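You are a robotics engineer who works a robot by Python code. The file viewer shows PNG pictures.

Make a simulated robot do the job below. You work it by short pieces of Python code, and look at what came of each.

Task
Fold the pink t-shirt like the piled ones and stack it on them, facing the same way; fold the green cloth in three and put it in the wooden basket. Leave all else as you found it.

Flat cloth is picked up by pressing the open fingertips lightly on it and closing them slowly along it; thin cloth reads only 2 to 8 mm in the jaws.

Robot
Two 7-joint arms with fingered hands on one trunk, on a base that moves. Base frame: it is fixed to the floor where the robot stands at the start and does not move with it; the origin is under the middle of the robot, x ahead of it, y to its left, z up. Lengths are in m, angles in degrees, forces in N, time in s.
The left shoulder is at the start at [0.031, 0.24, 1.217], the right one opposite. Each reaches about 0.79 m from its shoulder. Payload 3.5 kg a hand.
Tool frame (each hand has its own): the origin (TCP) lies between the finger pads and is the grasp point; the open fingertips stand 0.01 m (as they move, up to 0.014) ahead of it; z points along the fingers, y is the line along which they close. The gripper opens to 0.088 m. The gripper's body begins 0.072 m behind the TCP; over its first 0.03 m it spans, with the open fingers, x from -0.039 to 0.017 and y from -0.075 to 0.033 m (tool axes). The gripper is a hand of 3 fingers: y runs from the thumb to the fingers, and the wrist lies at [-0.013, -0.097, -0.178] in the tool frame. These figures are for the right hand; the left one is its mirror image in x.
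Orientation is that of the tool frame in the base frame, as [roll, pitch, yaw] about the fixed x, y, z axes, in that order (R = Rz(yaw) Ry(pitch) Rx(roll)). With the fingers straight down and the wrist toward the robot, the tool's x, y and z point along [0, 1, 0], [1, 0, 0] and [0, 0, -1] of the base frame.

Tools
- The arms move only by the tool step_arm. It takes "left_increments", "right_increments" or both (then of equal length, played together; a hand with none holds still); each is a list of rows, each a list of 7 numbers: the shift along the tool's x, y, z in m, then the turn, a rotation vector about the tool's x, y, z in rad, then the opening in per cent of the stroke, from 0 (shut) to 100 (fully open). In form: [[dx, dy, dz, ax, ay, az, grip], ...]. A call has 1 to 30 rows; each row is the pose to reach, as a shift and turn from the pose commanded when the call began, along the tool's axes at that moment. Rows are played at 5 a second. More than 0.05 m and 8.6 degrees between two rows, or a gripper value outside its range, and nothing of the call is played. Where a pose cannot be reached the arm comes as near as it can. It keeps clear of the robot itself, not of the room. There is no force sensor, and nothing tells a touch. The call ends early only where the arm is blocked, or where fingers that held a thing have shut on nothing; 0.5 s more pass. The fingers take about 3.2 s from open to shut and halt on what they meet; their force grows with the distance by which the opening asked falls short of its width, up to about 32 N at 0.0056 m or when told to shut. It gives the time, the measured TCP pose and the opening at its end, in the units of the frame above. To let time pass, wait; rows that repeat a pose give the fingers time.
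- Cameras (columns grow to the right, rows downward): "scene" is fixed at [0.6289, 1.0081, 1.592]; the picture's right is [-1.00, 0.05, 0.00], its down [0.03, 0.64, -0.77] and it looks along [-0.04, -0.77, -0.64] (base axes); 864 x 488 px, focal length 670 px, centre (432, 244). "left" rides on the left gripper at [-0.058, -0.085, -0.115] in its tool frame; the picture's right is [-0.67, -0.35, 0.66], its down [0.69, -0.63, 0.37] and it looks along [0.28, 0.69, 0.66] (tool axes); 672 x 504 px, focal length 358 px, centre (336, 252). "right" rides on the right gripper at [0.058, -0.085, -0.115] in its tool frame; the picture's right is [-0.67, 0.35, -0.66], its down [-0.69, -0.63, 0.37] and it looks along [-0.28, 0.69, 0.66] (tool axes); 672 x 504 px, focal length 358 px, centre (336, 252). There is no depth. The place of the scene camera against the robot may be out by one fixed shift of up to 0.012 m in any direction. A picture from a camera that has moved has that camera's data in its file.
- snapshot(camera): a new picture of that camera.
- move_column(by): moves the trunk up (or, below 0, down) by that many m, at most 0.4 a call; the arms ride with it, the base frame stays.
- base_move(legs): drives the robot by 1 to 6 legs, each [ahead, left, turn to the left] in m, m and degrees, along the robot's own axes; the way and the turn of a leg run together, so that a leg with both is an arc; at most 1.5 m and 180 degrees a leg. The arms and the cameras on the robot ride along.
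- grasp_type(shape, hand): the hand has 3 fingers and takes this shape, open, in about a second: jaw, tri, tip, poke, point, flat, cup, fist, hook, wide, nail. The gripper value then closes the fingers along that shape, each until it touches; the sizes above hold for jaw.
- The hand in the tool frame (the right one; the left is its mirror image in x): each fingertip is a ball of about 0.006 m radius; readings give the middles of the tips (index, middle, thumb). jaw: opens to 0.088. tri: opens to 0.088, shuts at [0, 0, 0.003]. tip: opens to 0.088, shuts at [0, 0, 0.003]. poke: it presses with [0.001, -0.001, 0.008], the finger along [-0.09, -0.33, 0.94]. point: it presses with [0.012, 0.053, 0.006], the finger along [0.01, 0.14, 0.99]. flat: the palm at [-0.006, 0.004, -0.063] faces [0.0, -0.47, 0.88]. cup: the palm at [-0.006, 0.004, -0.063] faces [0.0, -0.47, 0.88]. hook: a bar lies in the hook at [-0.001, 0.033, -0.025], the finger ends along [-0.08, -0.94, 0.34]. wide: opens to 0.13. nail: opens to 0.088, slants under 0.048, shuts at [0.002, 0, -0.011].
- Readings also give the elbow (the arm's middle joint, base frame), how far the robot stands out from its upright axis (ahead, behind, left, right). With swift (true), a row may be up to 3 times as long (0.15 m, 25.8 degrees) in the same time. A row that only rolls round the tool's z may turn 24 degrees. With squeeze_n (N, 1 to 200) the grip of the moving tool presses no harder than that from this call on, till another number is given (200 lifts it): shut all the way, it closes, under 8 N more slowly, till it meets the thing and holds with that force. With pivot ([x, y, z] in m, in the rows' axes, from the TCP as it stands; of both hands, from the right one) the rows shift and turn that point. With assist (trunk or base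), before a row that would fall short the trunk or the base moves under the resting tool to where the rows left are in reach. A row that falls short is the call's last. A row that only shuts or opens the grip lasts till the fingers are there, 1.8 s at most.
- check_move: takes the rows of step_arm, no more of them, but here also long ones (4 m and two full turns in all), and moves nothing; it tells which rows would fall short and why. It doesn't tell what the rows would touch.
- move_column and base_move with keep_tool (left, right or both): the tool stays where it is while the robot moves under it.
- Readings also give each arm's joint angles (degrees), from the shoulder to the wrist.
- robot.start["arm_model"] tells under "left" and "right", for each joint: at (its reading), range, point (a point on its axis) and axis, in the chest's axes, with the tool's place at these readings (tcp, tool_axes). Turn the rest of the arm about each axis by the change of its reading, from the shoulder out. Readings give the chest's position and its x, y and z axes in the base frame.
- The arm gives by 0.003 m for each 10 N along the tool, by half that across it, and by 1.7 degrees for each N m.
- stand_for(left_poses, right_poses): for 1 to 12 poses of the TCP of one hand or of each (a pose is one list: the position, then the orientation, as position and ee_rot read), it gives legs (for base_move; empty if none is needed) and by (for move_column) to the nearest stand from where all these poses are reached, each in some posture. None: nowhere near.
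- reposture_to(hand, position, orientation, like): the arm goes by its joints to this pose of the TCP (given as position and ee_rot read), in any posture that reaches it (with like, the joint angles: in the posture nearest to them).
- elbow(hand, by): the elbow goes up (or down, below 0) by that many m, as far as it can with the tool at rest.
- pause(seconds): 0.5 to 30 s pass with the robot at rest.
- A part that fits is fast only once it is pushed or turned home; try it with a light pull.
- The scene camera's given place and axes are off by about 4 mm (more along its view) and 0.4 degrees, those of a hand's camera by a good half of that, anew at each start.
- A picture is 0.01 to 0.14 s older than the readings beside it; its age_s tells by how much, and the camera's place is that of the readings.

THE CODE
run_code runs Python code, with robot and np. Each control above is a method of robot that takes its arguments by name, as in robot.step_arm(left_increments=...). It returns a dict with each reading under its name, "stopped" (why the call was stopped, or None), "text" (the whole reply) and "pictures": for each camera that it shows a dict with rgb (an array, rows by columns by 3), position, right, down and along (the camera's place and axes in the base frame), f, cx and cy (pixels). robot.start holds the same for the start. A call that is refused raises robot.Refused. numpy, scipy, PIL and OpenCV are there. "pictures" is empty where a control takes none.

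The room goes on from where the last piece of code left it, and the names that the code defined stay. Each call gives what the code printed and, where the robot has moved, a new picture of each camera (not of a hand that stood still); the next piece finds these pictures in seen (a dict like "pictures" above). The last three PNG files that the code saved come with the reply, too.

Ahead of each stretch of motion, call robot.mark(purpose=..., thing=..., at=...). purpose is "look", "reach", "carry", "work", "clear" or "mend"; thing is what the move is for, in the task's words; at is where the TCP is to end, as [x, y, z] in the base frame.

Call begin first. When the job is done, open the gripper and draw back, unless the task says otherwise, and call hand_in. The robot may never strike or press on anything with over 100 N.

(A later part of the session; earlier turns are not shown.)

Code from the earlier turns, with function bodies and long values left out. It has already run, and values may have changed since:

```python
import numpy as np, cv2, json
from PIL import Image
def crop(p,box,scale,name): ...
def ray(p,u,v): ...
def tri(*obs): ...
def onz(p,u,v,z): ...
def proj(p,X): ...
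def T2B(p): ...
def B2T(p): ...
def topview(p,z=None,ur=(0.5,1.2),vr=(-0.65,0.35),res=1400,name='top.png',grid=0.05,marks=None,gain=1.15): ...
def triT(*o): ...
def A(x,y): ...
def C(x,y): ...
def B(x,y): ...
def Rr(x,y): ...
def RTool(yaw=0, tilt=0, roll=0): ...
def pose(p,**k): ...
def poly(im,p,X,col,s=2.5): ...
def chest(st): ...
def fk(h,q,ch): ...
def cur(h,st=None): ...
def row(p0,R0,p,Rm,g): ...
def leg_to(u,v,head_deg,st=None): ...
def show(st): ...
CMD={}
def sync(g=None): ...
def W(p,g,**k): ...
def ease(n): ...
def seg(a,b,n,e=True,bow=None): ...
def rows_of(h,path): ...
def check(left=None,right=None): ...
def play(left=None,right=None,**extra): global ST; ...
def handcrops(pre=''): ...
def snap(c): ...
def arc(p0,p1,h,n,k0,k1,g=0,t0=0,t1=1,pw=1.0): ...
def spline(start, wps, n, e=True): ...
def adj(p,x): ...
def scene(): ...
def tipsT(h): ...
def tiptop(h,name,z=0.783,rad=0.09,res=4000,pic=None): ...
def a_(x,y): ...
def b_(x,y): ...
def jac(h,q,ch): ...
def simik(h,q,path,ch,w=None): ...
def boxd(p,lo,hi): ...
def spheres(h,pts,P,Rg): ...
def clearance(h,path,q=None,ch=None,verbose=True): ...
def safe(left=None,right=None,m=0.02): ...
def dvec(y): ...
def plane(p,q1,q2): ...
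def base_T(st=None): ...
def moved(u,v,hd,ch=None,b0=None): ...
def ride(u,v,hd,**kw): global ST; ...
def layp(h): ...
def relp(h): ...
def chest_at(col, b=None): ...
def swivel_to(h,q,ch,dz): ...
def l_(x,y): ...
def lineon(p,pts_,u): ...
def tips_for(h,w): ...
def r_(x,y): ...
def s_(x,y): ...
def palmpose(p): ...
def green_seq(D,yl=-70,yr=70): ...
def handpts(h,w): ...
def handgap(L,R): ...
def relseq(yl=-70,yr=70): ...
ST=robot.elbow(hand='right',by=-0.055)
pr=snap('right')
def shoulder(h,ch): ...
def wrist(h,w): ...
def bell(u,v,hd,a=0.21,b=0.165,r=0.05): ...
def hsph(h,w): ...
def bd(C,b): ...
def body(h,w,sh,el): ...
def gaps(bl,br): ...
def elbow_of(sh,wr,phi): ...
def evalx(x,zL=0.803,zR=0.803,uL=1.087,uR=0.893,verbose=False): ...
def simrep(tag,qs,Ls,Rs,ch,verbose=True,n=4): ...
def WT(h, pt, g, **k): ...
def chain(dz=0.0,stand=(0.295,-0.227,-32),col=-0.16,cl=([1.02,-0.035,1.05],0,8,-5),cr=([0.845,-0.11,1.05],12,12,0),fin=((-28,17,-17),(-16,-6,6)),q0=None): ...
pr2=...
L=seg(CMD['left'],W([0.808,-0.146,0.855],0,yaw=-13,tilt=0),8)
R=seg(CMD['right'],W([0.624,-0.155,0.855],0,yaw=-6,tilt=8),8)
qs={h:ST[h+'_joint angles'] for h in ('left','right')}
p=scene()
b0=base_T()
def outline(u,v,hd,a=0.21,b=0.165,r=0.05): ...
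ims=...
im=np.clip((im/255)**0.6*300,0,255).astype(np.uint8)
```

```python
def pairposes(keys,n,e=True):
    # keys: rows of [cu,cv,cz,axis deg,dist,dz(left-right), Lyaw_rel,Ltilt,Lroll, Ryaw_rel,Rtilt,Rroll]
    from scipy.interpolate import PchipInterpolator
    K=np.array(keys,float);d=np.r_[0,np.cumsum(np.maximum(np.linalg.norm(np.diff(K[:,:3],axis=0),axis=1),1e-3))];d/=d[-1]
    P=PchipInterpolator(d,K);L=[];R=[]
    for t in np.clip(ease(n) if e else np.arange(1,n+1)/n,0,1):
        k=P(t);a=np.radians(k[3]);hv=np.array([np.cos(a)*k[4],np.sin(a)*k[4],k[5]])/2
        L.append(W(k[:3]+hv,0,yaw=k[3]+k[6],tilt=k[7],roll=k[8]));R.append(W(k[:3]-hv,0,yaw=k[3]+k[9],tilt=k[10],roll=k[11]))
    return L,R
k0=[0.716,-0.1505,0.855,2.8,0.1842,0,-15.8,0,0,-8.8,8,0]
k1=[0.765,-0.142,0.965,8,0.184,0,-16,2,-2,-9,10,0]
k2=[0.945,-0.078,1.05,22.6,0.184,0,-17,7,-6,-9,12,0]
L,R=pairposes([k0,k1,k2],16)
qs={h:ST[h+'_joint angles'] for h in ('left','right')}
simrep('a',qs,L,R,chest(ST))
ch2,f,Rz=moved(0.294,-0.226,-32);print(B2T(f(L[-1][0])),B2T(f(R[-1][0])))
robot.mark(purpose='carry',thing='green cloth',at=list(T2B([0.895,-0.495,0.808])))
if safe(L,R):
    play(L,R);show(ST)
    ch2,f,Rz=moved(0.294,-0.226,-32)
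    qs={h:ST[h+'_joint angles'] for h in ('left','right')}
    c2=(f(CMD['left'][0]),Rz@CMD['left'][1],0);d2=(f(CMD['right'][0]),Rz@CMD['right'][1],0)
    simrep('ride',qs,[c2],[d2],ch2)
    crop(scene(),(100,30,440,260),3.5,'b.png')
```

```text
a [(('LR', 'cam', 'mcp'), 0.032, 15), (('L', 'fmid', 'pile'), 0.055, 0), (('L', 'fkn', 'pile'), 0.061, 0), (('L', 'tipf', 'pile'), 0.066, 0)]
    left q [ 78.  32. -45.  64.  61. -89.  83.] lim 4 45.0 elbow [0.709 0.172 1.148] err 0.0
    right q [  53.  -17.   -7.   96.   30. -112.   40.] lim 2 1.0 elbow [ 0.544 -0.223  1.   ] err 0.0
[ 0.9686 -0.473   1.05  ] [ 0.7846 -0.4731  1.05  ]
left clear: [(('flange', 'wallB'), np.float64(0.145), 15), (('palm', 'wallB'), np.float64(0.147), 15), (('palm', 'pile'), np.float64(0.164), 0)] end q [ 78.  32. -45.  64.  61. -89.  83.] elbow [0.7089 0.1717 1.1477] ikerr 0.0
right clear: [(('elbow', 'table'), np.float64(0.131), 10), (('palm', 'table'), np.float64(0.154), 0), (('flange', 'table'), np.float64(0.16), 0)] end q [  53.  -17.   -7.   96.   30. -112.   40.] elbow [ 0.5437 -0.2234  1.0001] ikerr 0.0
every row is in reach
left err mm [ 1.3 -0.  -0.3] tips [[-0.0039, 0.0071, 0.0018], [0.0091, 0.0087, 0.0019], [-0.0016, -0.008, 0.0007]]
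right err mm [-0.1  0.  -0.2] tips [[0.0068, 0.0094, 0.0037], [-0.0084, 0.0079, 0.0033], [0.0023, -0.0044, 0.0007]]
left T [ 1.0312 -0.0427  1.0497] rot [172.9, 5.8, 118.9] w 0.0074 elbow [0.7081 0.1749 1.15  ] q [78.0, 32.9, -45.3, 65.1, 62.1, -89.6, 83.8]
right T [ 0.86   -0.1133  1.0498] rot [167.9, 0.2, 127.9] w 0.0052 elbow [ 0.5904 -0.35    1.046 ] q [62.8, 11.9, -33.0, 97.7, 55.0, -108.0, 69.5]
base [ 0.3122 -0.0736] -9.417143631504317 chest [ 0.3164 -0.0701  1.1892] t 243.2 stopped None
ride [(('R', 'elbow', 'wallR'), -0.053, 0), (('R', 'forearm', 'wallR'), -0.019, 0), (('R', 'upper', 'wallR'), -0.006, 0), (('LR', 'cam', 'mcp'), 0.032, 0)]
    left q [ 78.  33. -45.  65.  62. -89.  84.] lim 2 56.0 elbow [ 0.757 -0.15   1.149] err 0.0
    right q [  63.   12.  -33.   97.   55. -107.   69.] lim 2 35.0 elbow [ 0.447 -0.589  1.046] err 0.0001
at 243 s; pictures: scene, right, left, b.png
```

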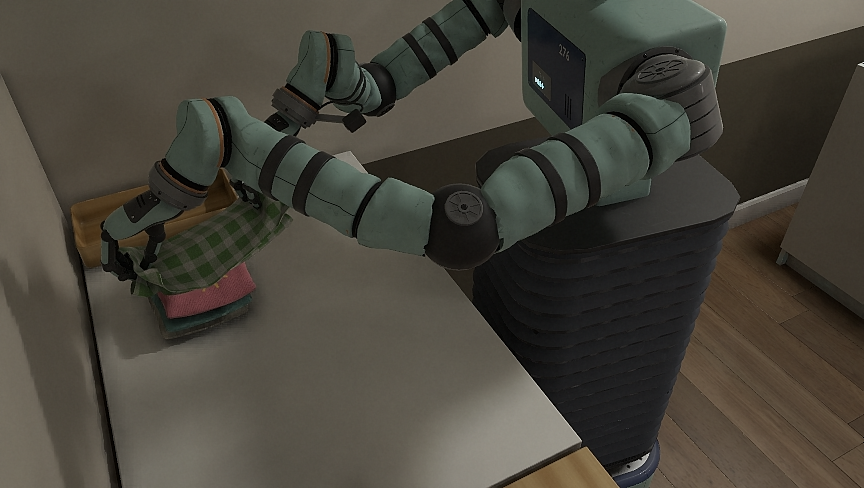

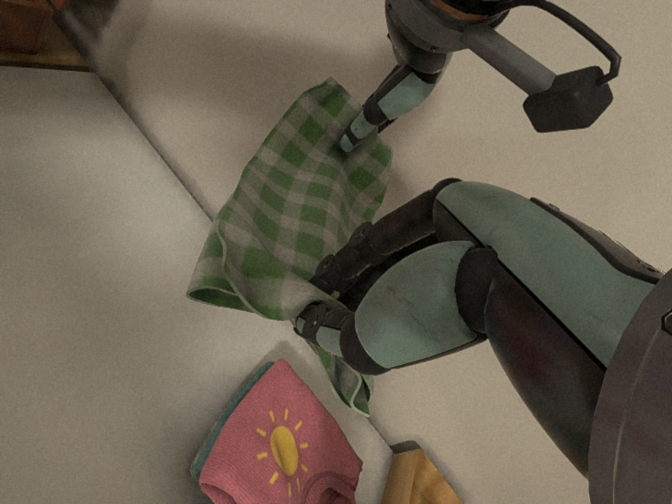

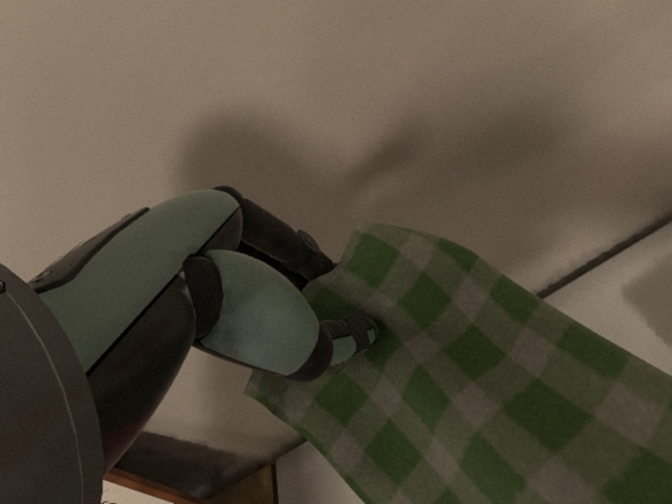

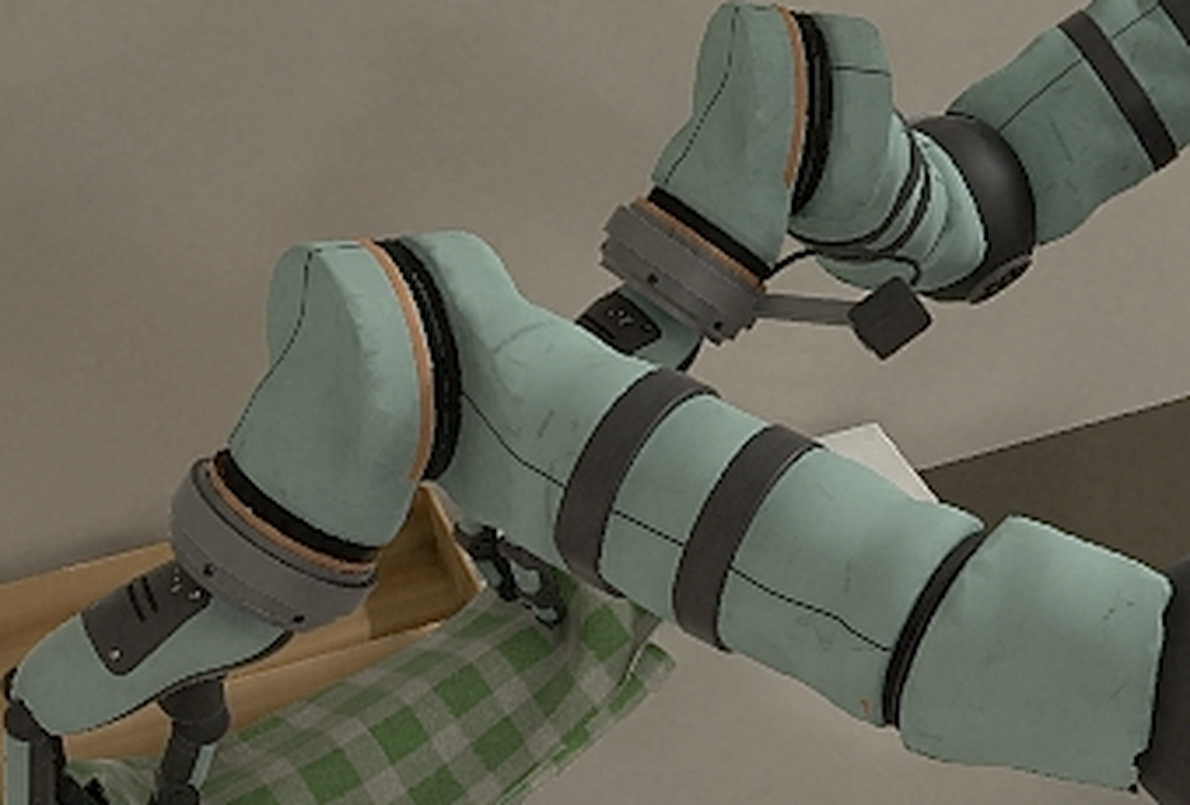

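```python
ch=chest(ST);q0=np.array(ST['right_joint angles'])
def inward(h,q,ch):
    pts=fk(h,q,ch)[2];d=ch[1].T@(pts[3]-pts[1]);return np.degrees(np.arctan2(d[1]*(1 if h=='right' else -1),d[0])),d
print('shoulder in chest axes',ch[1].T@(fk('right',q0,ch)[2][1]-ch[0]))
print('left at earlier pinch',inward('left',[71.1,-0.3,-69.6,37.8,84.8,-43.6,-2.8],ch))
print('right drag end',inward('right',[32.5,10.5,-59.6,106.4,55.6,-83.5,19.8],ch))
for dz in (0,-0.01,-0.02,-0.03,-0.04,-0.045):
    q=swivel_to('right',q0,ch,dz) if dz else q0
    el=fk('right',q,ch)[2][3]
    print(dz,q.round(),np.round(inward('right',q,ch)[0]),[B2T(moved(0.296,v,hd)[1](el)).round(3) for v,hd in ((-0.226,-32),(-0.226,-25))])
# chest outline
p=scene();im=np.array(p['rgb']).astype(np.uint8).copy();im=cv2.resize(im,None,fx=2,fy=2,interpolation=cv2.INTER_CUBIC)
for x in (0.08,0.10,0.12):
    P=[ch[0]+ch[1]@np.array([x,y,z]) for y,z in ((0.15,0.04),(-0.15,0.04),(-0.15,-0.1),(0.15,-0.1),(0.15,0.04))]
    px=(proj(p,np.array(P))*2).astype(int);cv2.polylines(im,[px],False,(255,255,0),1)
Image.fromarray(im[0:500,800:1500]).resize((1400,1000)).save('a.png')
```

```text
shoulder in chest axes [ 0.0555 -0.2371  0.0114]
left at earlier pinch (np.float64(18.062196024679906), array([ 0.2675, -0.0872, -0.1111]))
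right drag end (np.float64(-4.766116836974394), array([ 0.1719, -0.0143, -0.2486]))
0 [  63.   12.  -33.   98.   55. -108.   70.] 2.0 [array([ 0.45 , -0.589,  1.046]), array([ 0.493, -0.567,  1.046])]
-0.01 [  61.    9.  -31.   98.   53. -109.   67.] 4.0 [array([ 0.45 , -0.578,  1.038]), array([ 0.492, -0.557,  1.038])]
-0.02 [  60.    6.  -27.   98.   51. -111.   64.] 6.0 [array([ 0.45 , -0.563,  1.028]), array([ 0.49 , -0.542,  1.028])]
-0.03 [  58.    2.  -24.   97.   48. -112.   61.] 10.0 [array([ 0.451, -0.544,  1.018]), array([ 0.489, -0.522,  1.018])]
-0.04 [  56.   -3.  -19.   97.   43. -114.   55.] 16.0 [array([ 0.452, -0.518,  1.008]), array([ 0.486, -0.497,  1.008])]
-0.045 [  54.   -7.  -15.   97.   39. -114.   51.] 20.0 [array([ 0.452, -0.498,  1.003]), array([ 0.484, -0.477,  1.003])]
at 243 s; pictures: a.png
```

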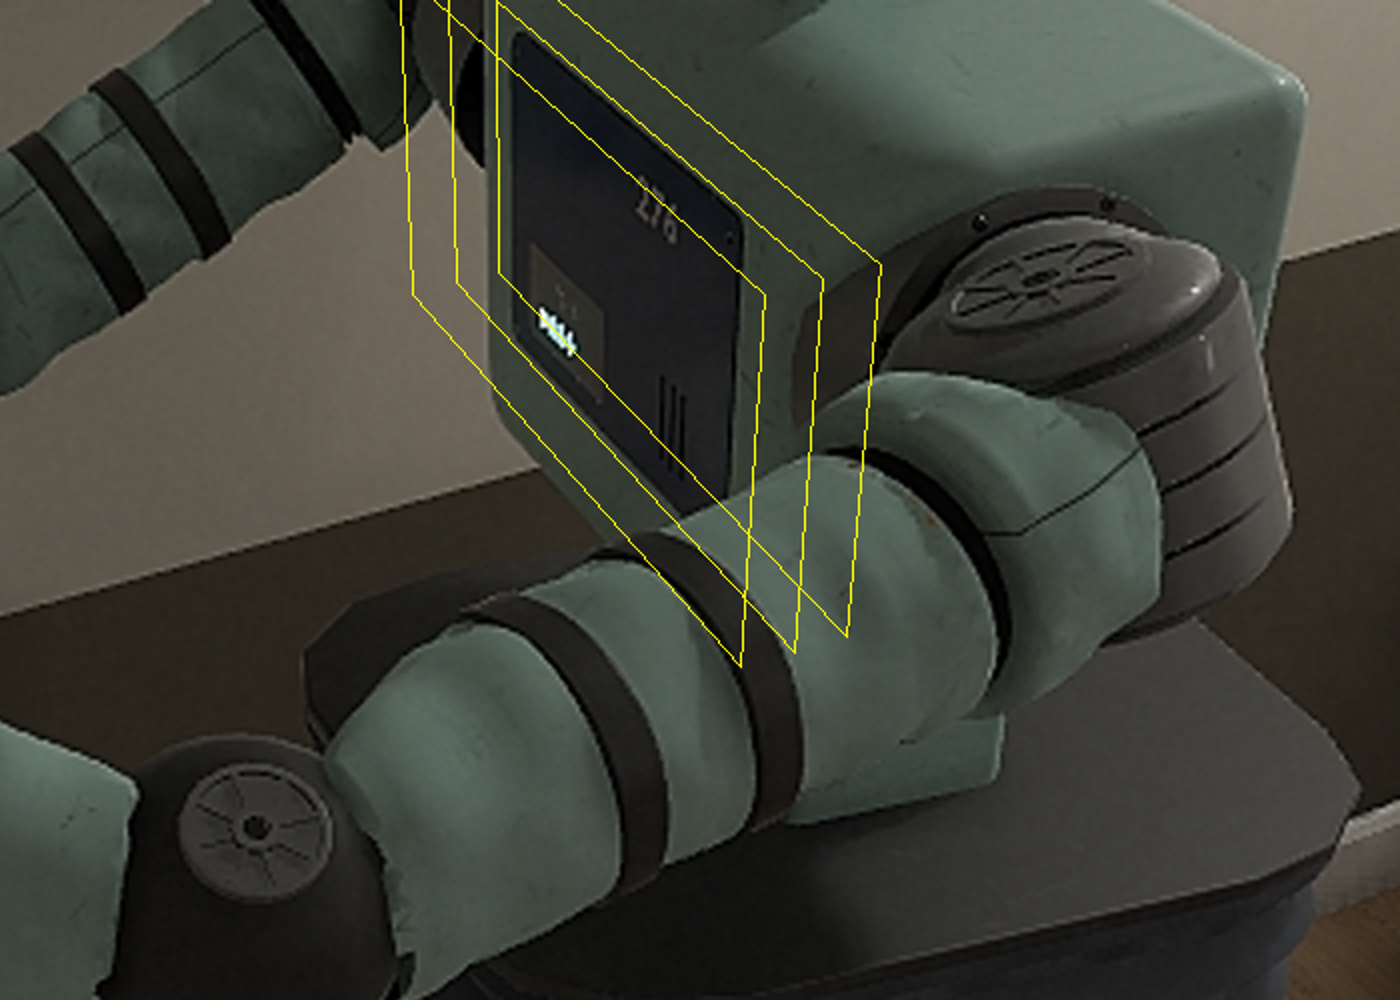

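```python
robot.mark(purpose='carry',thing='green cloth',at=list(T2B([0.895,-0.495,0.808])))
ST=robot.elbow(hand='right',by=-0.047);show(ST)
def rest(stand=(0.294,-0.226,-32),col=-0.16,fin=((-28,17,-17),(-16,-6,6)),uL=1.079,uR=0.895,qs=None,skipride=False):
    qs=qs or {h:ST[h+'_joint angles'] for h in ('left','right')}
    c,d=CMD['left'],CMD['right']
    ch2,f,Rz=moved(*stand)
    c2=(f(c[0]),Rz@c[1],0);d2=(f(d[0]),Rz@d[1],0)
    simrep('ride '+str(B2T(c2[0]).round(3))+str(B2T(d2[0]).round(3)),qs,[c2],[d2],ch2,n=3)
    for t in (0.33,0.66,1):
        cc=-0.03+(col+0.03)*t;ch3=chest_at(cc,stand);dz=np.array([0,0,cc+0.03])
        c3=(c2[0]+dz,c2[1],0);d3=(d2[0]+dz,d2[1],0)
        qs=simrep('col',qs,[c3,c3],[d3,d3],ch3,verbose=t==1)
    kl=dict(zip(('yaw','tilt','roll'),fin[0]));kr=dict(zip(('yaw','tilt','roll'),fin[1]))
    e=[W([uL,-0.492,0.89],0,**kl),W([uL,-0.492,0.808],15,**kl)];g=[W([uR,-0.495,0.89],0,**{**kr,'tilt':5}),W([uR,-0.495,0.808],15,**kr)]
    qs=simrep('over',qs,seg(c3,e[0],6),seg(d3,g[0],6),ch3,n=5)
    qs=simrep('down',qs,seg(e[0],e[1],6),seg(g[0],g[1],6),ch3,n=9)
rest()
```

```text
left T [ 1.0313 -0.0424  1.0495] rot [172.9, 5.8, 118.9] w 0.0074 elbow [0.709  0.1745 1.15  ] q [78.1, 32.9, -45.2, 65.1, 62.2, -89.8, 83.8]
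right T [ 0.8594 -0.113   1.0493] rot [168.0, 0.2, 127.9] w 0.0052 elbow [ 0.5602 -0.2684  1.003 ] q [54.7, -6.6, -15.9, 97.2, 40.1, -114.3, 51.8]
base [ 0.3122 -0.0736] -9.417143631504317 chest [ 0.3164 -0.0697  1.1884] t 244.3 stopped None
ride [ 0.969 -0.473  1.05 ][ 0.785 -0.473  1.05 ] [(('LR', 'cam', 'mcp'), 0.032, 0), (('R', 'elbow', 'wallR'), 0.033, 0), (('R', 'forearm', 'wallR'), 0.045, 0)]
    left q [ 78.  33. -45.  65.  62. -90.  84.] lim 2 56.0 elbow [ 0.758 -0.15   1.148] err 0.0
    right q [  55.   -6.  -16.   97.   40. -114.   52.] lim 2 17.0 elbow [ 0.45  -0.503  1.003] err 0.0001
col [(('LR', 'cam', 'mcp'), 0.032, 0), (('R', 'shoulder', 'wallR'), 0.033, 1), (('R', 'elbow', 'table'), 0.035, 1), (('R', 'elbow', 'wallR'), 0.042, 1)]
    left q [  81.   41.  -41.   84.   67. -103.   94.] lim 4 60.0 elbow [ 0.806 -0.144  0.988] err 0.0
    right q [  60.  -11.  -14.  108.   40. -127.   56.] lim 2 12.0 elbow [ 0.485 -0.494  0.842] err 0.0
over [(('R', 'elbow', 'wallR'), 0.012, 5), (('R', 'forearm', 'wallR'), 0.022, 5), (('LR', 'cam', 'mcp'), 0.024, 2), (('L', 'fkn', 'wallB'), 0.026, 5), (('R', 'upper', 'wallR'), 0.027, 5)]
    left q [ 80.  39. -37.  55.  62. -54.  49.] lim 4 53.0 elbow [ 0.802 -0.151  0.98 ] err 0.0001
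    right q [  77.   -6.  -11.   70.   37. -102.   55.] lim 2 13.0 elbow [ 0.532 -0.524  0.913] err 0.0
down [(('R', 'elbow', 'wallR'), 0.012, 0), (('R', 'tmid', 'bN'), 0.013, 5), (('L', 'fmid', 'bF'), 0.016, 5), (('L', 'tkn', 'bL'), 0.019, 5), (('R', 'tkn', 'bN'), 0.02, 5), (('L', 'fkn', 'bF'), 0.02, 5), (('R', 'tipt', 'bN'), 0.021, 5), (('R', 'forearm', 'wallR'), 0.022, 3), (('L', 'fkn', 'wallB'), 0.024, 5)]
    left q [ 75.  34. -39.  48.  57. -42.  44.] lim 4 46.0 elbow [ 0.79  -0.158  0.947] err 0.0003
    right q [ 78.  -7. -11.  54.  38. -96.  52.] lim 2 16.0 elbow [ 0.535 -0.521  0.918] err 0.0001
at 244 s; pictures: scene
```

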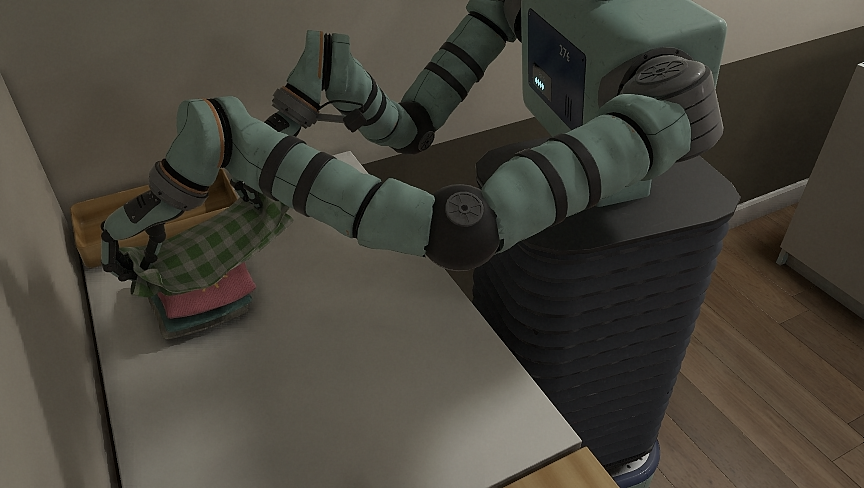

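```python
def rest2(stand,col,fin=((-28,17,-17),(-16,-6,6)),uL=1.079,uR=0.895,keep=1.0):
    qs={h:ST[h+'_joint angles'] for h in ('left','right')}
    c,d=CMD['left'],CMD['right']
    ch2,f,Rz=moved(*stand)
    c2=(f(c[0]),Rz@c[1],0);d2=(f(d[0]),Rz@d[1],0)
    simrep('ride '+str(B2T(c2[0]).round(3))+str(B2T(d2[0]).round(3)),qs,[c2],[d2],ch2,n=3,verbose=False)
    for t in (0.2,0.4,0.6,0.8,1):
        cc=-0.03+(col+0.03)*t;ch3=chest_at(cc,stand);dz=np.array([0,0,(cc+0.03)*(1-keep)])
        c3=(c2[0]+dz,c2[1],0);d3=(d2[0]+dz,d2[1],0)
        qs=simrep('col',qs,[c3,c3],[d3,d3],ch3,verbose=t==1,n=3)
    kl=dict(zip(('yaw','tilt','roll'),fin[0]));kr=dict(zip(('yaw','tilt','roll'),fin[1]))
    e=[W([uL,-0.492,0.89],0,**kl),W([uL,-0.492,0.808],15,**kl)];g=[W([uR,-0.495,0.89],0,**{**kr,'tilt':5}),W([uR,-0.495,0.808],15,**kr)]
    qs=simrep('over',qs,seg(c3,e[0],6),seg(d3,g[0],6),ch3,n=4)
    qs=simrep('down',qs,seg(e[0],e[1],6),seg(g[0],g[1],6),ch3,n=9)
for st,col in (((0.294,-0.222,-31),-0.16),((0.297,-0.218,-29),-0.17),((0.296,-0.212,-30),-0.17)):
    print('==',st,col);rest2(st,col)
```

```text
== (0.294, -0.222, -31) -0.16
col [(('LR', 'cam', 'mcp'), 0.032, 0), (('R', 'shoulder', 'wallR'), 0.036, 0), (('R', 'upper', 'wallR'), 0.069, 1)]
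    left q [  96.   41.  -36.   76.   80. -117.   94.] lim 6 47.0 elbow [ 0.806 -0.158  1.062] err 0.0
    right q [  83.  -21.    5.  102.   49. -152.   63.] lim 2 2.0 elbow [ 0.548 -0.445  0.938] err 0.0001
over [(('R', 'elbow', 'wallR'), 0.01, 5), (('R', 'forearm', 'wallR'), 0.021, 5), (('LR', 'cam', 'mcp'), 0.024, 2), (('L', 'fkn', 'wallB'), 0.026, 5)]
    left q [ 81.  35. -35.  51.  60. -54.  46.] lim 4 49.0 elbow [ 0.796 -0.156  0.979] err 0.0001
    right q [  76.   -4.  -11.   72.   38. -103.   56.] lim 2 5.0 elbow [ 0.534 -0.526  0.91 ] err 0.0001
down [(('R', 'elbow', 'wallR'), 0.011, 0), (('R', 'tmid', 'bN'), 0.013, 5), (('L', 'fmid', 'bF'), 0.016, 5), (('L', 'tkn', 'bL'), 0.019, 5), (('R', 'tkn', 'bN'), 0.02, 5), (('L', 'fkn', 'bF'), 0.02, 5), (('R', 'forearm', 'wallR'), 0.021, 0), (('R', 'tipt', 'bN'), 0.021, 5), (('L', 'fkn', 'wallB'), 0.024, 5)]
    left q [ 76.  31. -37.  44.  56. -42.  41.] lim 4 42.0 elbow [ 0.784 -0.163  0.947] err 0.0003
    right q [ 77.  -5. -12.  56.  39. -97.  53.] lim 2 18.0 elbow [ 0.536 -0.522  0.913] err 0.0003
== (0.297, -0.218, -29) -0.17
col [(('LR', 'cam', 'mcp'), 0.032, 0), (('R', 'shoulder', 'wallR'), 0.038, 0), (('R', 'upper', 'wallR'), 0.077, 1)]
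    left q [  98.   41.  -36.   76.   81. -119.   95.] lim 6 45.0 elbow [ 0.81  -0.139  1.057] err 0.0
    right q [  86.  -22.    7.  102.   49. -155.   64.] lim 2 1.0 elbow [ 0.564 -0.426  0.936] err 0.0001
over [(('R', 'elbow', 'wallR'), 0.014, 5), (('R', 'forearm', 'wallR'), 0.024, 5), (('LR', 'cam', 'mcp'), 0.024, 2), (('L', 'fkn', 'wallB'), 0.026, 5)]
    left q [ 84.  32. -35.  49.  60. -55.  46.] lim 4 47.0 elbow [ 0.796 -0.157  0.975] err 0.0001
    right q [  75.   -3.   -8.   77.   39. -109.   57.] lim 2 4.0 elbow [ 0.545 -0.522  0.891] err 0.0001
down [(('R', 'tmid', 'bN'), 0.013, 5), (('R', 'elbow', 'wallR'), 0.015, 0), (('L', 'fmid', 'bF'), 0.016, 5), (('L', 'tkn', 'bL'), 0.019, 5), (('R', 'tkn', 'bN'), 0.02, 5), (('L', 'fkn', 'bF'), 0.02, 5), (('R', 'tipt', 'bN'), 0.021, 5), (('R', 'forearm', 'wallR'), 0.023, 5), (('L', 'fkn', 'wallB'), 0.024, 5)]
    left q [ 80.  28. -37.  43.  56. -43.  41.] lim 4 41.0 elbow [ 0.785 -0.163  0.943] err 0.0003
    right q [  74.   -3.   -9.   64.   40. -104.   55.] lim 2 20.0 elbow [ 0.544 -0.52   0.889] err 0.0003
== (0.296, -0.212, -30) -0.17
col [(('LR', 'cam', 'mcp'), 0.032, 0), (('R', 'shoulder', 'wallR'), 0.044, 0), (('R', 'upper', 'wallR'), 0.081, 1)]
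    left q [  98.   41.  -36.   76.   81. -119.   95.] lim 6 45.0 elbow [ 0.81  -0.142  1.057] err 0.0
    right q [  86.  -22.    7.  102.   49. -155.   64.] lim 2 1.0 elbow [ 0.56  -0.425  0.936] err 0.0001
over [(('R', 'elbow', 'wallR'), 0.016, 5), (('LR', 'cam', 'mcp'), 0.024, 2), (('R', 'forearm', 'wallR'), 0.026, 5), (('L', 'fkn', 'wallB'), 0.026, 5)]
    left q [ 84.  33. -35.  49.  60. -55.  47.] lim 4 47.0 elbow [ 0.798 -0.156  0.975] err 0.0001
    right q [  76.   -3.   -9.   75.   39. -107.   56.] lim 2 4.0 elbow [ 0.542 -0.52   0.896] err 0.0001
down [(('R', 'tmid', 'bN'), 0.013, 5), (('L', 'fmid', 'bF'), 0.016, 5), (('R', 'elbow', 'wallR'), 0.017, 0), (('L', 'tkn', 'bL'), 0.019, 5), (('R', 'tkn', 'bN'), 0.02, 5), (('L', 'fkn', 'bF'), 0.02, 5), (('R', 'tipt', 'bN'), 0.021, 5), (('L', 'fkn', 'wallB'), 0.024, 5), (('L', 'tbase', 'bL'), 0.025, 5)]
    left q [ 79.  29. -37.  43.  56. -43.  42.] lim 4 41.0 elbow [ 0.786 -0.161  0.943] err 0.0003
    right q [  76.   -4.   -9.   61.   40. -102.   53.] lim 2 19.0 elbow [ 0.542 -0.517  0.895] err 0.0003
at 244 s; pictures: none, as the robot has not moved
```

```python
rest2((0.295,-0.216,-31),-0.16,keep=0)
robot.mark(purpose='carry',thing='green cloth',at=list(T2B([0.895,-0.495,0.808])))
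ride(0.295,-0.216,-31)
print(ST['text'])
```

```text
col [(('R', 'elbow', 'table'), 0.031, 0), (('LR', 'cam', 'mcp'), 0.032, 0), (('R', 'shoulder', 'wallR'), 0.043, 1)]
    left q [  81.   41.  -41.   84.   67. -103.   94.] lim 4 60.0 elbow [ 0.805 -0.125  0.988] err 0.0
    right q [  60.  -11.  -14.  108.   40. -127.   56.] lim 2 12.0 elbow [ 0.49  -0.48   0.842] err 0.0
over [(('R', 'elbow', 'wallR'), 0.018, 5), (('LR', 'cam', 'mcp'), 0.024, 2), (('L', 'fkn', 'wallB'), 0.026, 5), (('R', 'forearm', 'wallR'), 0.027, 5)]
    left q [ 83.  35. -38.  50.  62. -52.  47.] lim 4 48.0 elbow [ 0.798 -0.153  0.985] err 0.0001
    right q [  76.   -5.   -9.   72.   37. -103.   54.] lim 2 13.0 elbow [ 0.534 -0.518  0.908] err 0.0
down [(('R', 'tmid', 'bN'), 0.013, 5), (('L', 'fmid', 'bF'), 0.016, 5), (('R', 'elbow', 'wallR'), 0.018, 0), (('L', 'tkn', 'bL'), 0.019, 5), (('R', 'tkn', 'bN'), 0.02, 5), (('L', 'fkn', 'bF'), 0.02, 5), (('R', 'tipt', 'bN'), 0.021, 5), (('L', 'fkn', 'wallB'), 0.024, 5), (('L', 'tbase', 'bL'), 0.025, 5)]
    left q [ 78.  31. -40.  43.  58. -40.  42.] lim 4 41.0 elbow [ 0.786 -0.162  0.953] err 0.0003
    right q [ 76.  -5. -10.  57.  38. -97.  51.] lim 2 18.0 elbow [ 0.536 -0.516  0.911] err 0.0003
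left T [ 0.9747 -0.4505  1.0496] rot [173.0, 5.9, 97.5] w 0.007 elbow [ 0.7545 -0.1289  1.15  ] q [78.1, 32.9, -45.2, 65.1, 62.2, -89.7, 83.8]
right T [ 0.7891 -0.4533  1.0494] rot [168.0, 0.2, 106.5] w 0.0052 elbow [ 0.455  -0.4876  1.003 ] q [54.8, -6.5, -16.0, 97.2, 40.1, -114.3, 51.9]
base [ 0.2976 -0.2108] -31.11714363150432 chest [ 0.2993 -0.2151  1.1884] t 246.3 stopped None
left cmd diff [-1.3 -3.  -0.4]
right cmd diff [-2.9 -3.  -0.6]
t: 246.3
left_position: [1.0737, -0.011, 1.0496]
left_ee_rot: [173.0, 5.9, 97.5]
left_gripper_width: 0.007
left_shape: jaw
left_fingertips: [[-0.0039, 0.0071, 0.0018], [0.0091, 0.0087, 0.0019], [-0.0018, -0.0071, 0.0013]]
left_joint angles: [78.1, 32.9, -45.2, 65.1, 62.2, -89.7, 83.8]
left_elbow: [0.741, 0.192, 1.15]
right_position: [0.9056, -0.0897, 1.0494]
right_ee_rot: [168.0, 0.2, 106.5]
right_gripper_width: 0.0052
right_shape: jaw
right_fingertips: [[0.0068, 0.0094, 0.0037], [-0.0084, 0.0079, 0.0033], [0.0023, -0.0044, 0.0007]]
right_joint angles: [54.8, -6.5, -16.0, 97.2, 40.1, -114.3, 51.9]
right_elbow: [0.615, -0.258, 1.003]
trunk travel left (down, up): [-0.264, 0.19]
robot x, y, heading: [0.3579, -0.0702, -6.9]
stands out: [0.74, 0.25, 0.38, 0.31]
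chest position: [0.3612, -0.0734, 1.1884]
chest axes: [[0.988, -0.117, -0.1009], [0.1177, 0.993, 0.001], [0.1001, -0.0129, 0.9949]]
at 246 s; pictures: scene, right, left
```

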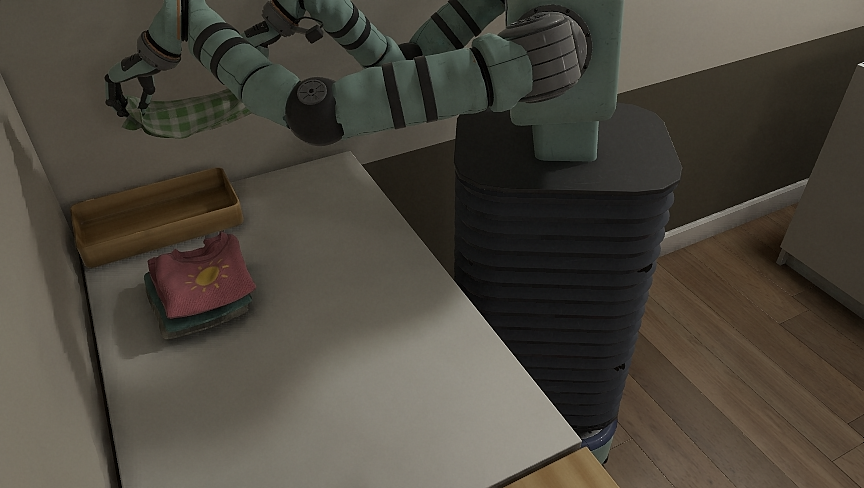

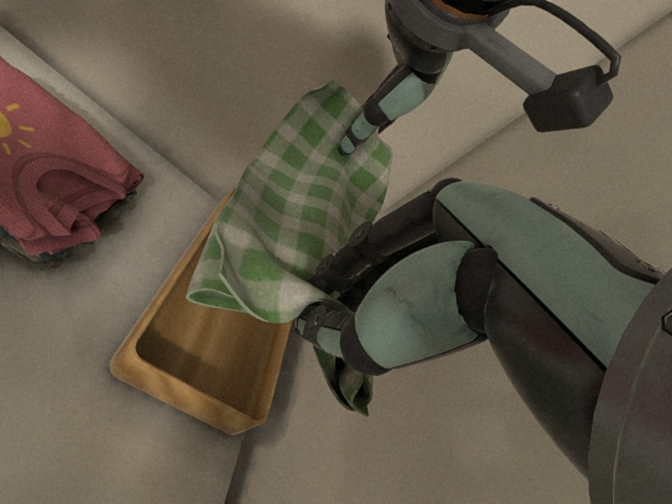

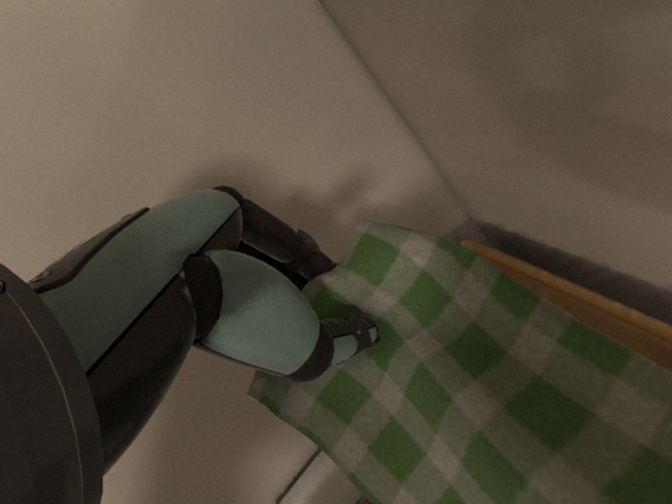

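```python
prA=snap('right')
ST=robot.move_column(by=-0.13);show(ST)
for h in CMD:
    print(h,(B2T(ST[h+'_position'])-B2T(CMD[h][0])).round(4))
sync()
prB=snap('right')
a=topview(prA,z=0.834,ur=(0.8,1.18),vr=(-0.62,-0.38),res=2500,name=None,grid=0.02)
b=topview(prB,z=0.834,ur=(0.8,1.18),vr=(-0.62,-0.38),res=2500,name=None,grid=0.02)
Image.fromarray(np.hstack([a,b])).save('a.png')
print([l for l in ST['text'].split('\n') if 'trunk' in l or 'chest' in l])
```

```text
left T [ 0.9759 -0.4504  0.994 ] rot [173.5, 5.9, 97.6] w 0.007 elbow [ 0.758  -0.1359  1.073 ] q [74.3, 30.3, -35.2, 69.5, 56.7, -95.8, 83.0]
right T [ 0.7913 -0.4522  0.9957] rot [168.5, 0.3, 106.3] w 0.0052 elbow [ 0.4595 -0.5411  0.968 ] q [58.9, 3.9, -25.8, 99.9, 48.6, -113.7, 63.7]
base [ 0.2976 -0.2107] -31.11714363150432 chest [ 0.3113 -0.2209  1.147 ] t 247.6 stopped the arm was blocked; the commanded pose is now the measured one
left [-0.     -0.0029 -0.056 ]
right [-0.0007 -0.0018 -0.0543]
['trunk travel left (down, up): [-0.223, 0.231]', 'chest position: [0.3745, -0.0738, 1.147]', 'chest axes: [[0.9826, -0.1163, -0.1449], [0.1176, 0.9931, 0.0], [0.1439, -0.017, 0.9894]]']
at 248 s; pictures: scene, right, left, a.png
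```

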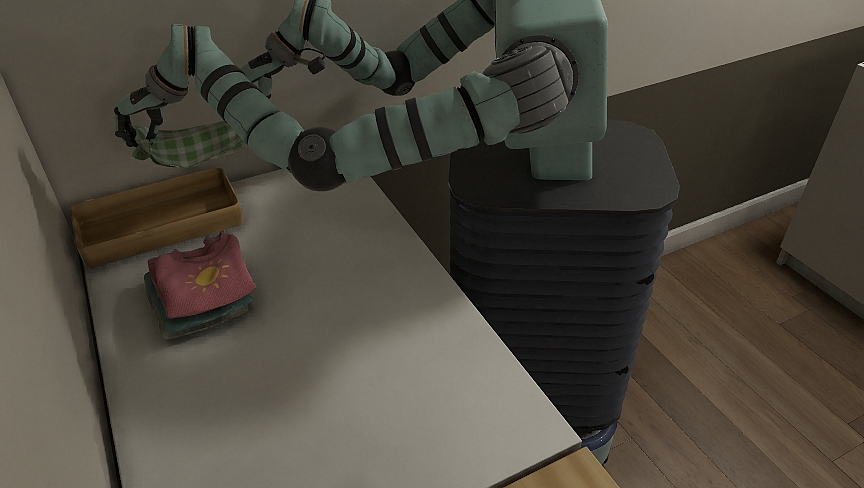

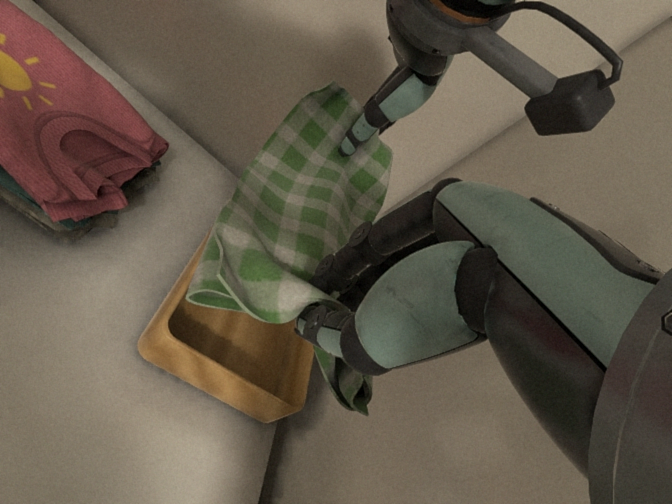

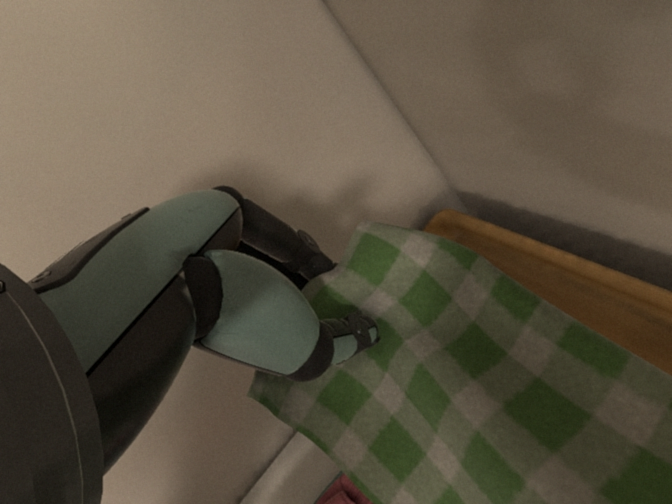

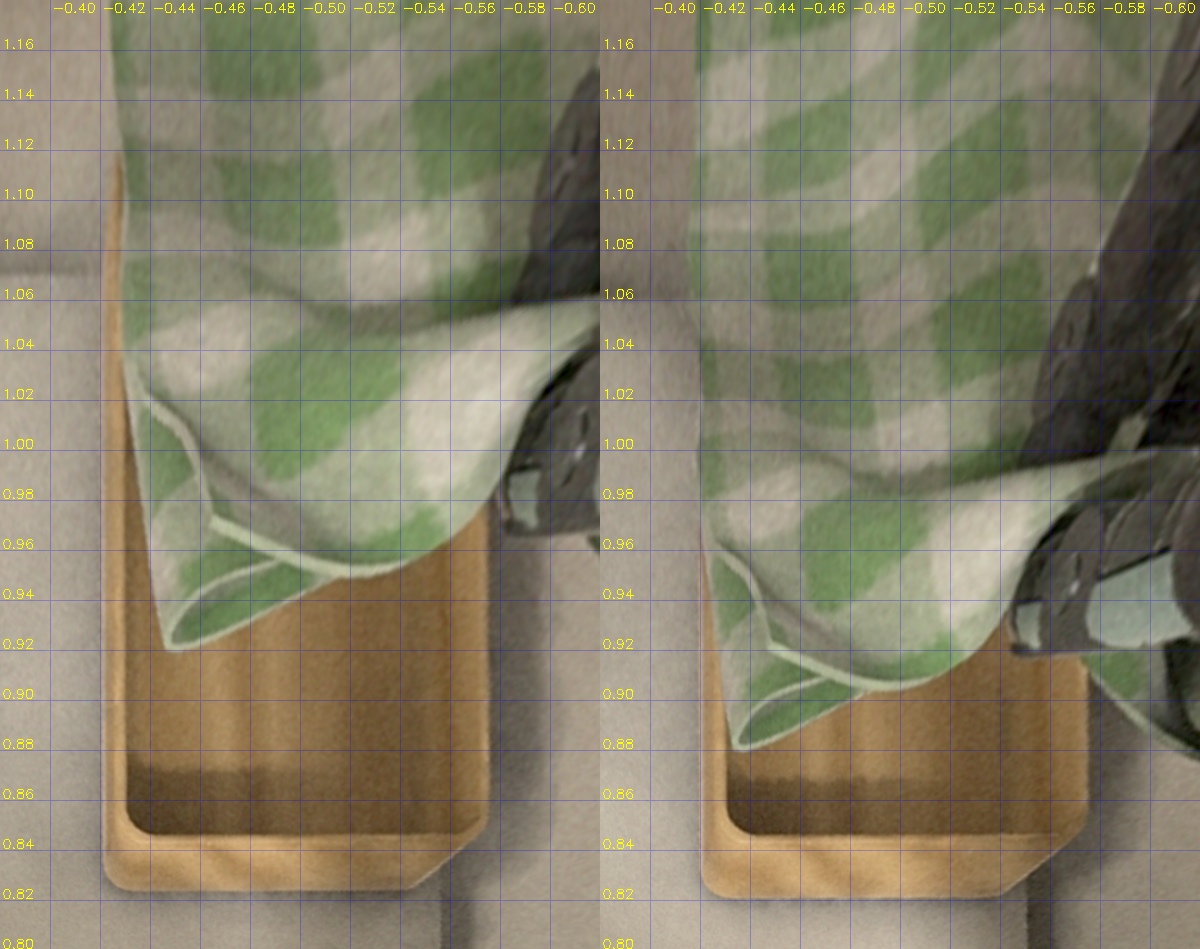

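```python
ch=chest(ST);q0=np.array(ST['right_joint angles'])
print(B2T(ch[0]),B2T(chest_at(-0.07)[0]))
for dz in (-0.01,-0.015,-0.02,-0.024,-0.027,-0.03):
    q=swivel_to('right',q0,ch,dz);print(dz,q.round(),B2T(fk('right',q,ch)[2][3]).round(3))
crop(scene(),(330,0,520,130),6,'a.png')
print(ST['text'])
```

```text
[ 0.3113 -0.2209  1.147 ] [ 0.316  -0.2218  1.1455]
-0.01 [  57.    0.  -23.  100.   46. -115.   60.] [ 0.462 -0.523  0.959]
-0.015 [  56.   -3.  -20.  100.   43. -115.   57.] [ 0.461 -0.507  0.954]
-0.02 [  55.   -7.  -17.  100.   39. -116.   53.] [ 0.461 -0.489  0.949]
-0.024 [  53.  -15.  -10.   99.   31. -115.   44.] [ 0.46  -0.449  0.945]
-0.027 [  53.  -15.  -10.   99.   31. -115.   44.] [ 0.46  -0.449  0.945]
-0.03 [  53.  -15.  -10.   99.   31. -115.   44.] [ 0.46  -0.449  0.945]
t: 247.6
left_position: [1.0748, -0.0104, 0.994]
left_ee_rot: [173.5, 5.9, 97.6]
left_gripper_width: 0.007
left_shape: jaw
left_fingertips: [[-0.0039, 0.0071, 0.0018], [0.0091, 0.0087, 0.0019], [-0.0018, -0.0071, 0.0013]]
left_joint angles: [74.3, 30.3, -35.2, 69.5, 56.7, -95.8, 83.0]
left_elbow: [0.747, 0.187, 1.073]
right_position: [0.9071, -0.0878, 0.9957]
right_ee_rot: [168.5, 0.3, 106.3]
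right_gripper_width: 0.0052
right_shape: jaw
right_fingertips: [[0.0068, 0.0094, 0.0037], [-0.0084, 0.0079, 0.0033], [0.0023, -0.0044, 0.0007]]
right_joint angles: [58.9, 3.9, -25.8, 99.9, 48.6, -113.7, 63.7]
right_elbow: [0.641, -0.305, 0.968]
trunk travel left (down, up): [-0.223, 0.231]
robot x, y, heading: [0.3578, -0.0701, -6.9]
stands out: [0.74, 0.25, 0.38, 0.31]
chest position: [0.3745, -0.0738, 1.147]
chest axes: [[0.9826, -0.1163, -0.1449], [0.1176, 0.9931, 0.0], [0.1439, -0.017, 0.9894]]
stopped: the arm was blocked; the commanded pose is now the measured one
at 248 s; pictures: a.png
```

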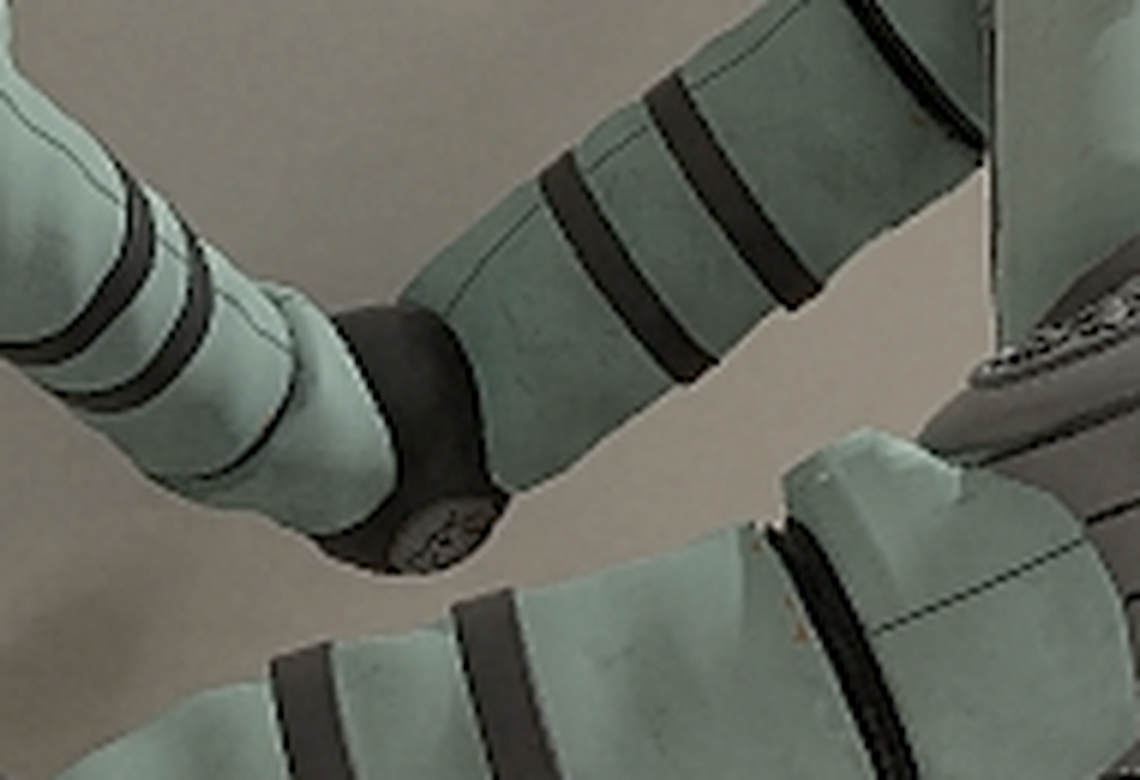

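```python
def swiv(h,q,ch):
    pts=[B2T(x) for x in fk(h,q,ch)[2]];sh,el,wr=pts[1],pts[3],pts[5]
    e=(wr-sh)/np.linalg.norm(wr-sh);dn=np.array([0,0,-1.])+e*e[2];dn/=np.linalg.norm(dn);lf=-np.cross(dn,e)
    d=el-sh;return round(np.degrees(np.arctan2(d@lf,d@dn)),1)
cases=[('left',[54.8,26.3,-48.3,83.5,71.9,-33.7,-4.8],[56.3,26.4,-53.0,79.1,77.0,-29.1,-8.5],-0.07,-0.03),
('right',[51.4,24.5,-0.9,69.7,68.3,-87.5,34.1],[52.3,28.1,-9.1,64.1,72.1,-80.6,33.0],-0.07,-0.03),
('left',[78.1,32.9,-45.2,65.1,62.2,-89.7,83.8],[74.3,30.3,-35.2,69.5,56.7,-95.8,83.0],-0.03,-0.07),
('right',[54.8,-6.5,-16.0,97.2,40.1,-114.3,51.9],[58.9,3.9,-25.8,99.9,48.6,-113.7,63.7],-0.03,-0.07)]
for h,qa,qb,ca,cb in cases:
    A,Bc=chest_at(ca),chest_at(cb);P,Rm,_=fk(h,qb,Bc)
    qm=simik(h,qa,[(P,Rm,0)]*2,Bc)[-1][0]
    print(h,'swivel',swiv(h,qa,A),'->',swiv(h,qb,Bc),'min-norm',swiv(h,qm,Bc),'dq',(np.array(qb)-qm).round(1))
print(robot.start['left_joint angles'],robot.start['right_joint angles'])
```

```text
left swivel 56.0 -> 61.2 min-norm 57.8 dq [ 1.6  1.4 -3.   0.1  0.3  2.5  1.2]
right swivel -23.4 -> -31.9 min-norm -22.9 dq [ 0.4  4.6 -7.7  0.   4.6  4.4  1.9]
left swivel 64.3 -> 53.8 min-norm 63.9 dq [-3.5 -4.4  9.4 -0.2 -5.4 -4.  -3.5]
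right swivel -12.2 -> -26.4 min-norm -10.9 dq [ 4.2 10.8 -9.1  0.3  9.4  1.8 11.1]
[-0.6, -7.8, -9.7, 135.1, 26.3, -115.6, 39.6] [31.8, 2.5, -0.9, 115.2, 47.2, -132.9, 58.3]
at 248 s; pictures: none, as the robot has not moved
```

```python
st=(0.287,-0.105,-35)
ch2,f,Rz=moved(*st)
print([B2T(f(CMD[h][0])).round(3) for h in CMD],B2T(f(np.array(ST['right_elbow']))).round(3))
# the way of the elbow and the bellows along the arc
lg=leg_to(*st);print(lg)
robot.mark(purpose='mend',thing='green cloth',at=list(f(CMD['right'][0])))
ride(*st)
qs={h:ST[h+'_joint angles'] for h in ('left','right')}
ch3=chest_at(-0.16);dz=np.array([0,0,-0.09])
c3=(CMD['left'][0]+dz,CMD['left'][1],0);d3=(CMD['right'][0]+dz,CMD['right'][1],0)
q2=simrep('col',qs,[c3]*3,[d3]*3,ch3)
for d in (0.02,0.04,0.07):
    q=swivel_to('right',q2['right'],ch3,d);print(swiv('right',q,ch3),B2T(fk('right',q,ch3)[2][3]).round(3))
for d in (-0.03,-0.06):
    q=swivel_to('left',q2['left'],ch3,d);print(swiv('left',q,ch3),B2T(fk('left',q,ch3)[2][3]).round(3))
```

```text
[array([ 0.948, -0.39 ,  0.994]), array([ 0.763, -0.379,  0.996])] [ 0.426 -0.446  0.968]
[-0.06651994084337641, 0.08284438392778497, -3.88285636849568]
left T [ 0.9493 -0.3898  0.9931] rot [173.5, 6.0, 93.6] w 0.007 elbow [ 0.7527 -0.0622  1.073 ] q [74.3, 30.2, -35.2, 69.2, 56.6, -95.5, 82.8]
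right T [ 0.7646 -0.3786  0.9953] rot [168.5, 0.3, 102.4] w 0.0052 elbow [ 0.4273 -0.4444  0.968 ] q [58.8, 3.9, -25.8, 99.9, 48.6, -113.6, 63.6]
base [ 0.2842 -0.1086] -34.91714363150432 chest [ 0.3016 -0.1147  1.1471] t 249.8 stopped None
left cmd diff [ 4.2  2.9 -0.9]
right cmd diff [ 3.8  3.7 -0.4]
col [(('LR', 'cam', 'mcp'), 0.033, 0), (('L', 'tipf', 'pile'), 0.052, 0), (('L', 'tipt', 'pile'), 0.054, 0), (('R', 'elbow', 'table'), 0.064, 2)]
    left q [  76.   34.  -31.   82.   60. -107.   90.] lim 6 57.0 elbow [ 0.785 -0.068  0.954] err 0.0
    right q [  62.    2.  -24.  108.   50. -125.   68.] lim 2 25.0 elbow [ 0.453 -0.449  0.85 ] err 0.0001
-32.7 [ 0.453 -0.486  0.869]
-41.4 [ 0.452 -0.513  0.89 ]
-52.1 [ 0.451 -0.542  0.92 ]
38.6 [ 0.766 -0.088  0.926]
16.5 [ 0.725 -0.129  0.895]
at 250 s; pictures: scene, right, left
```

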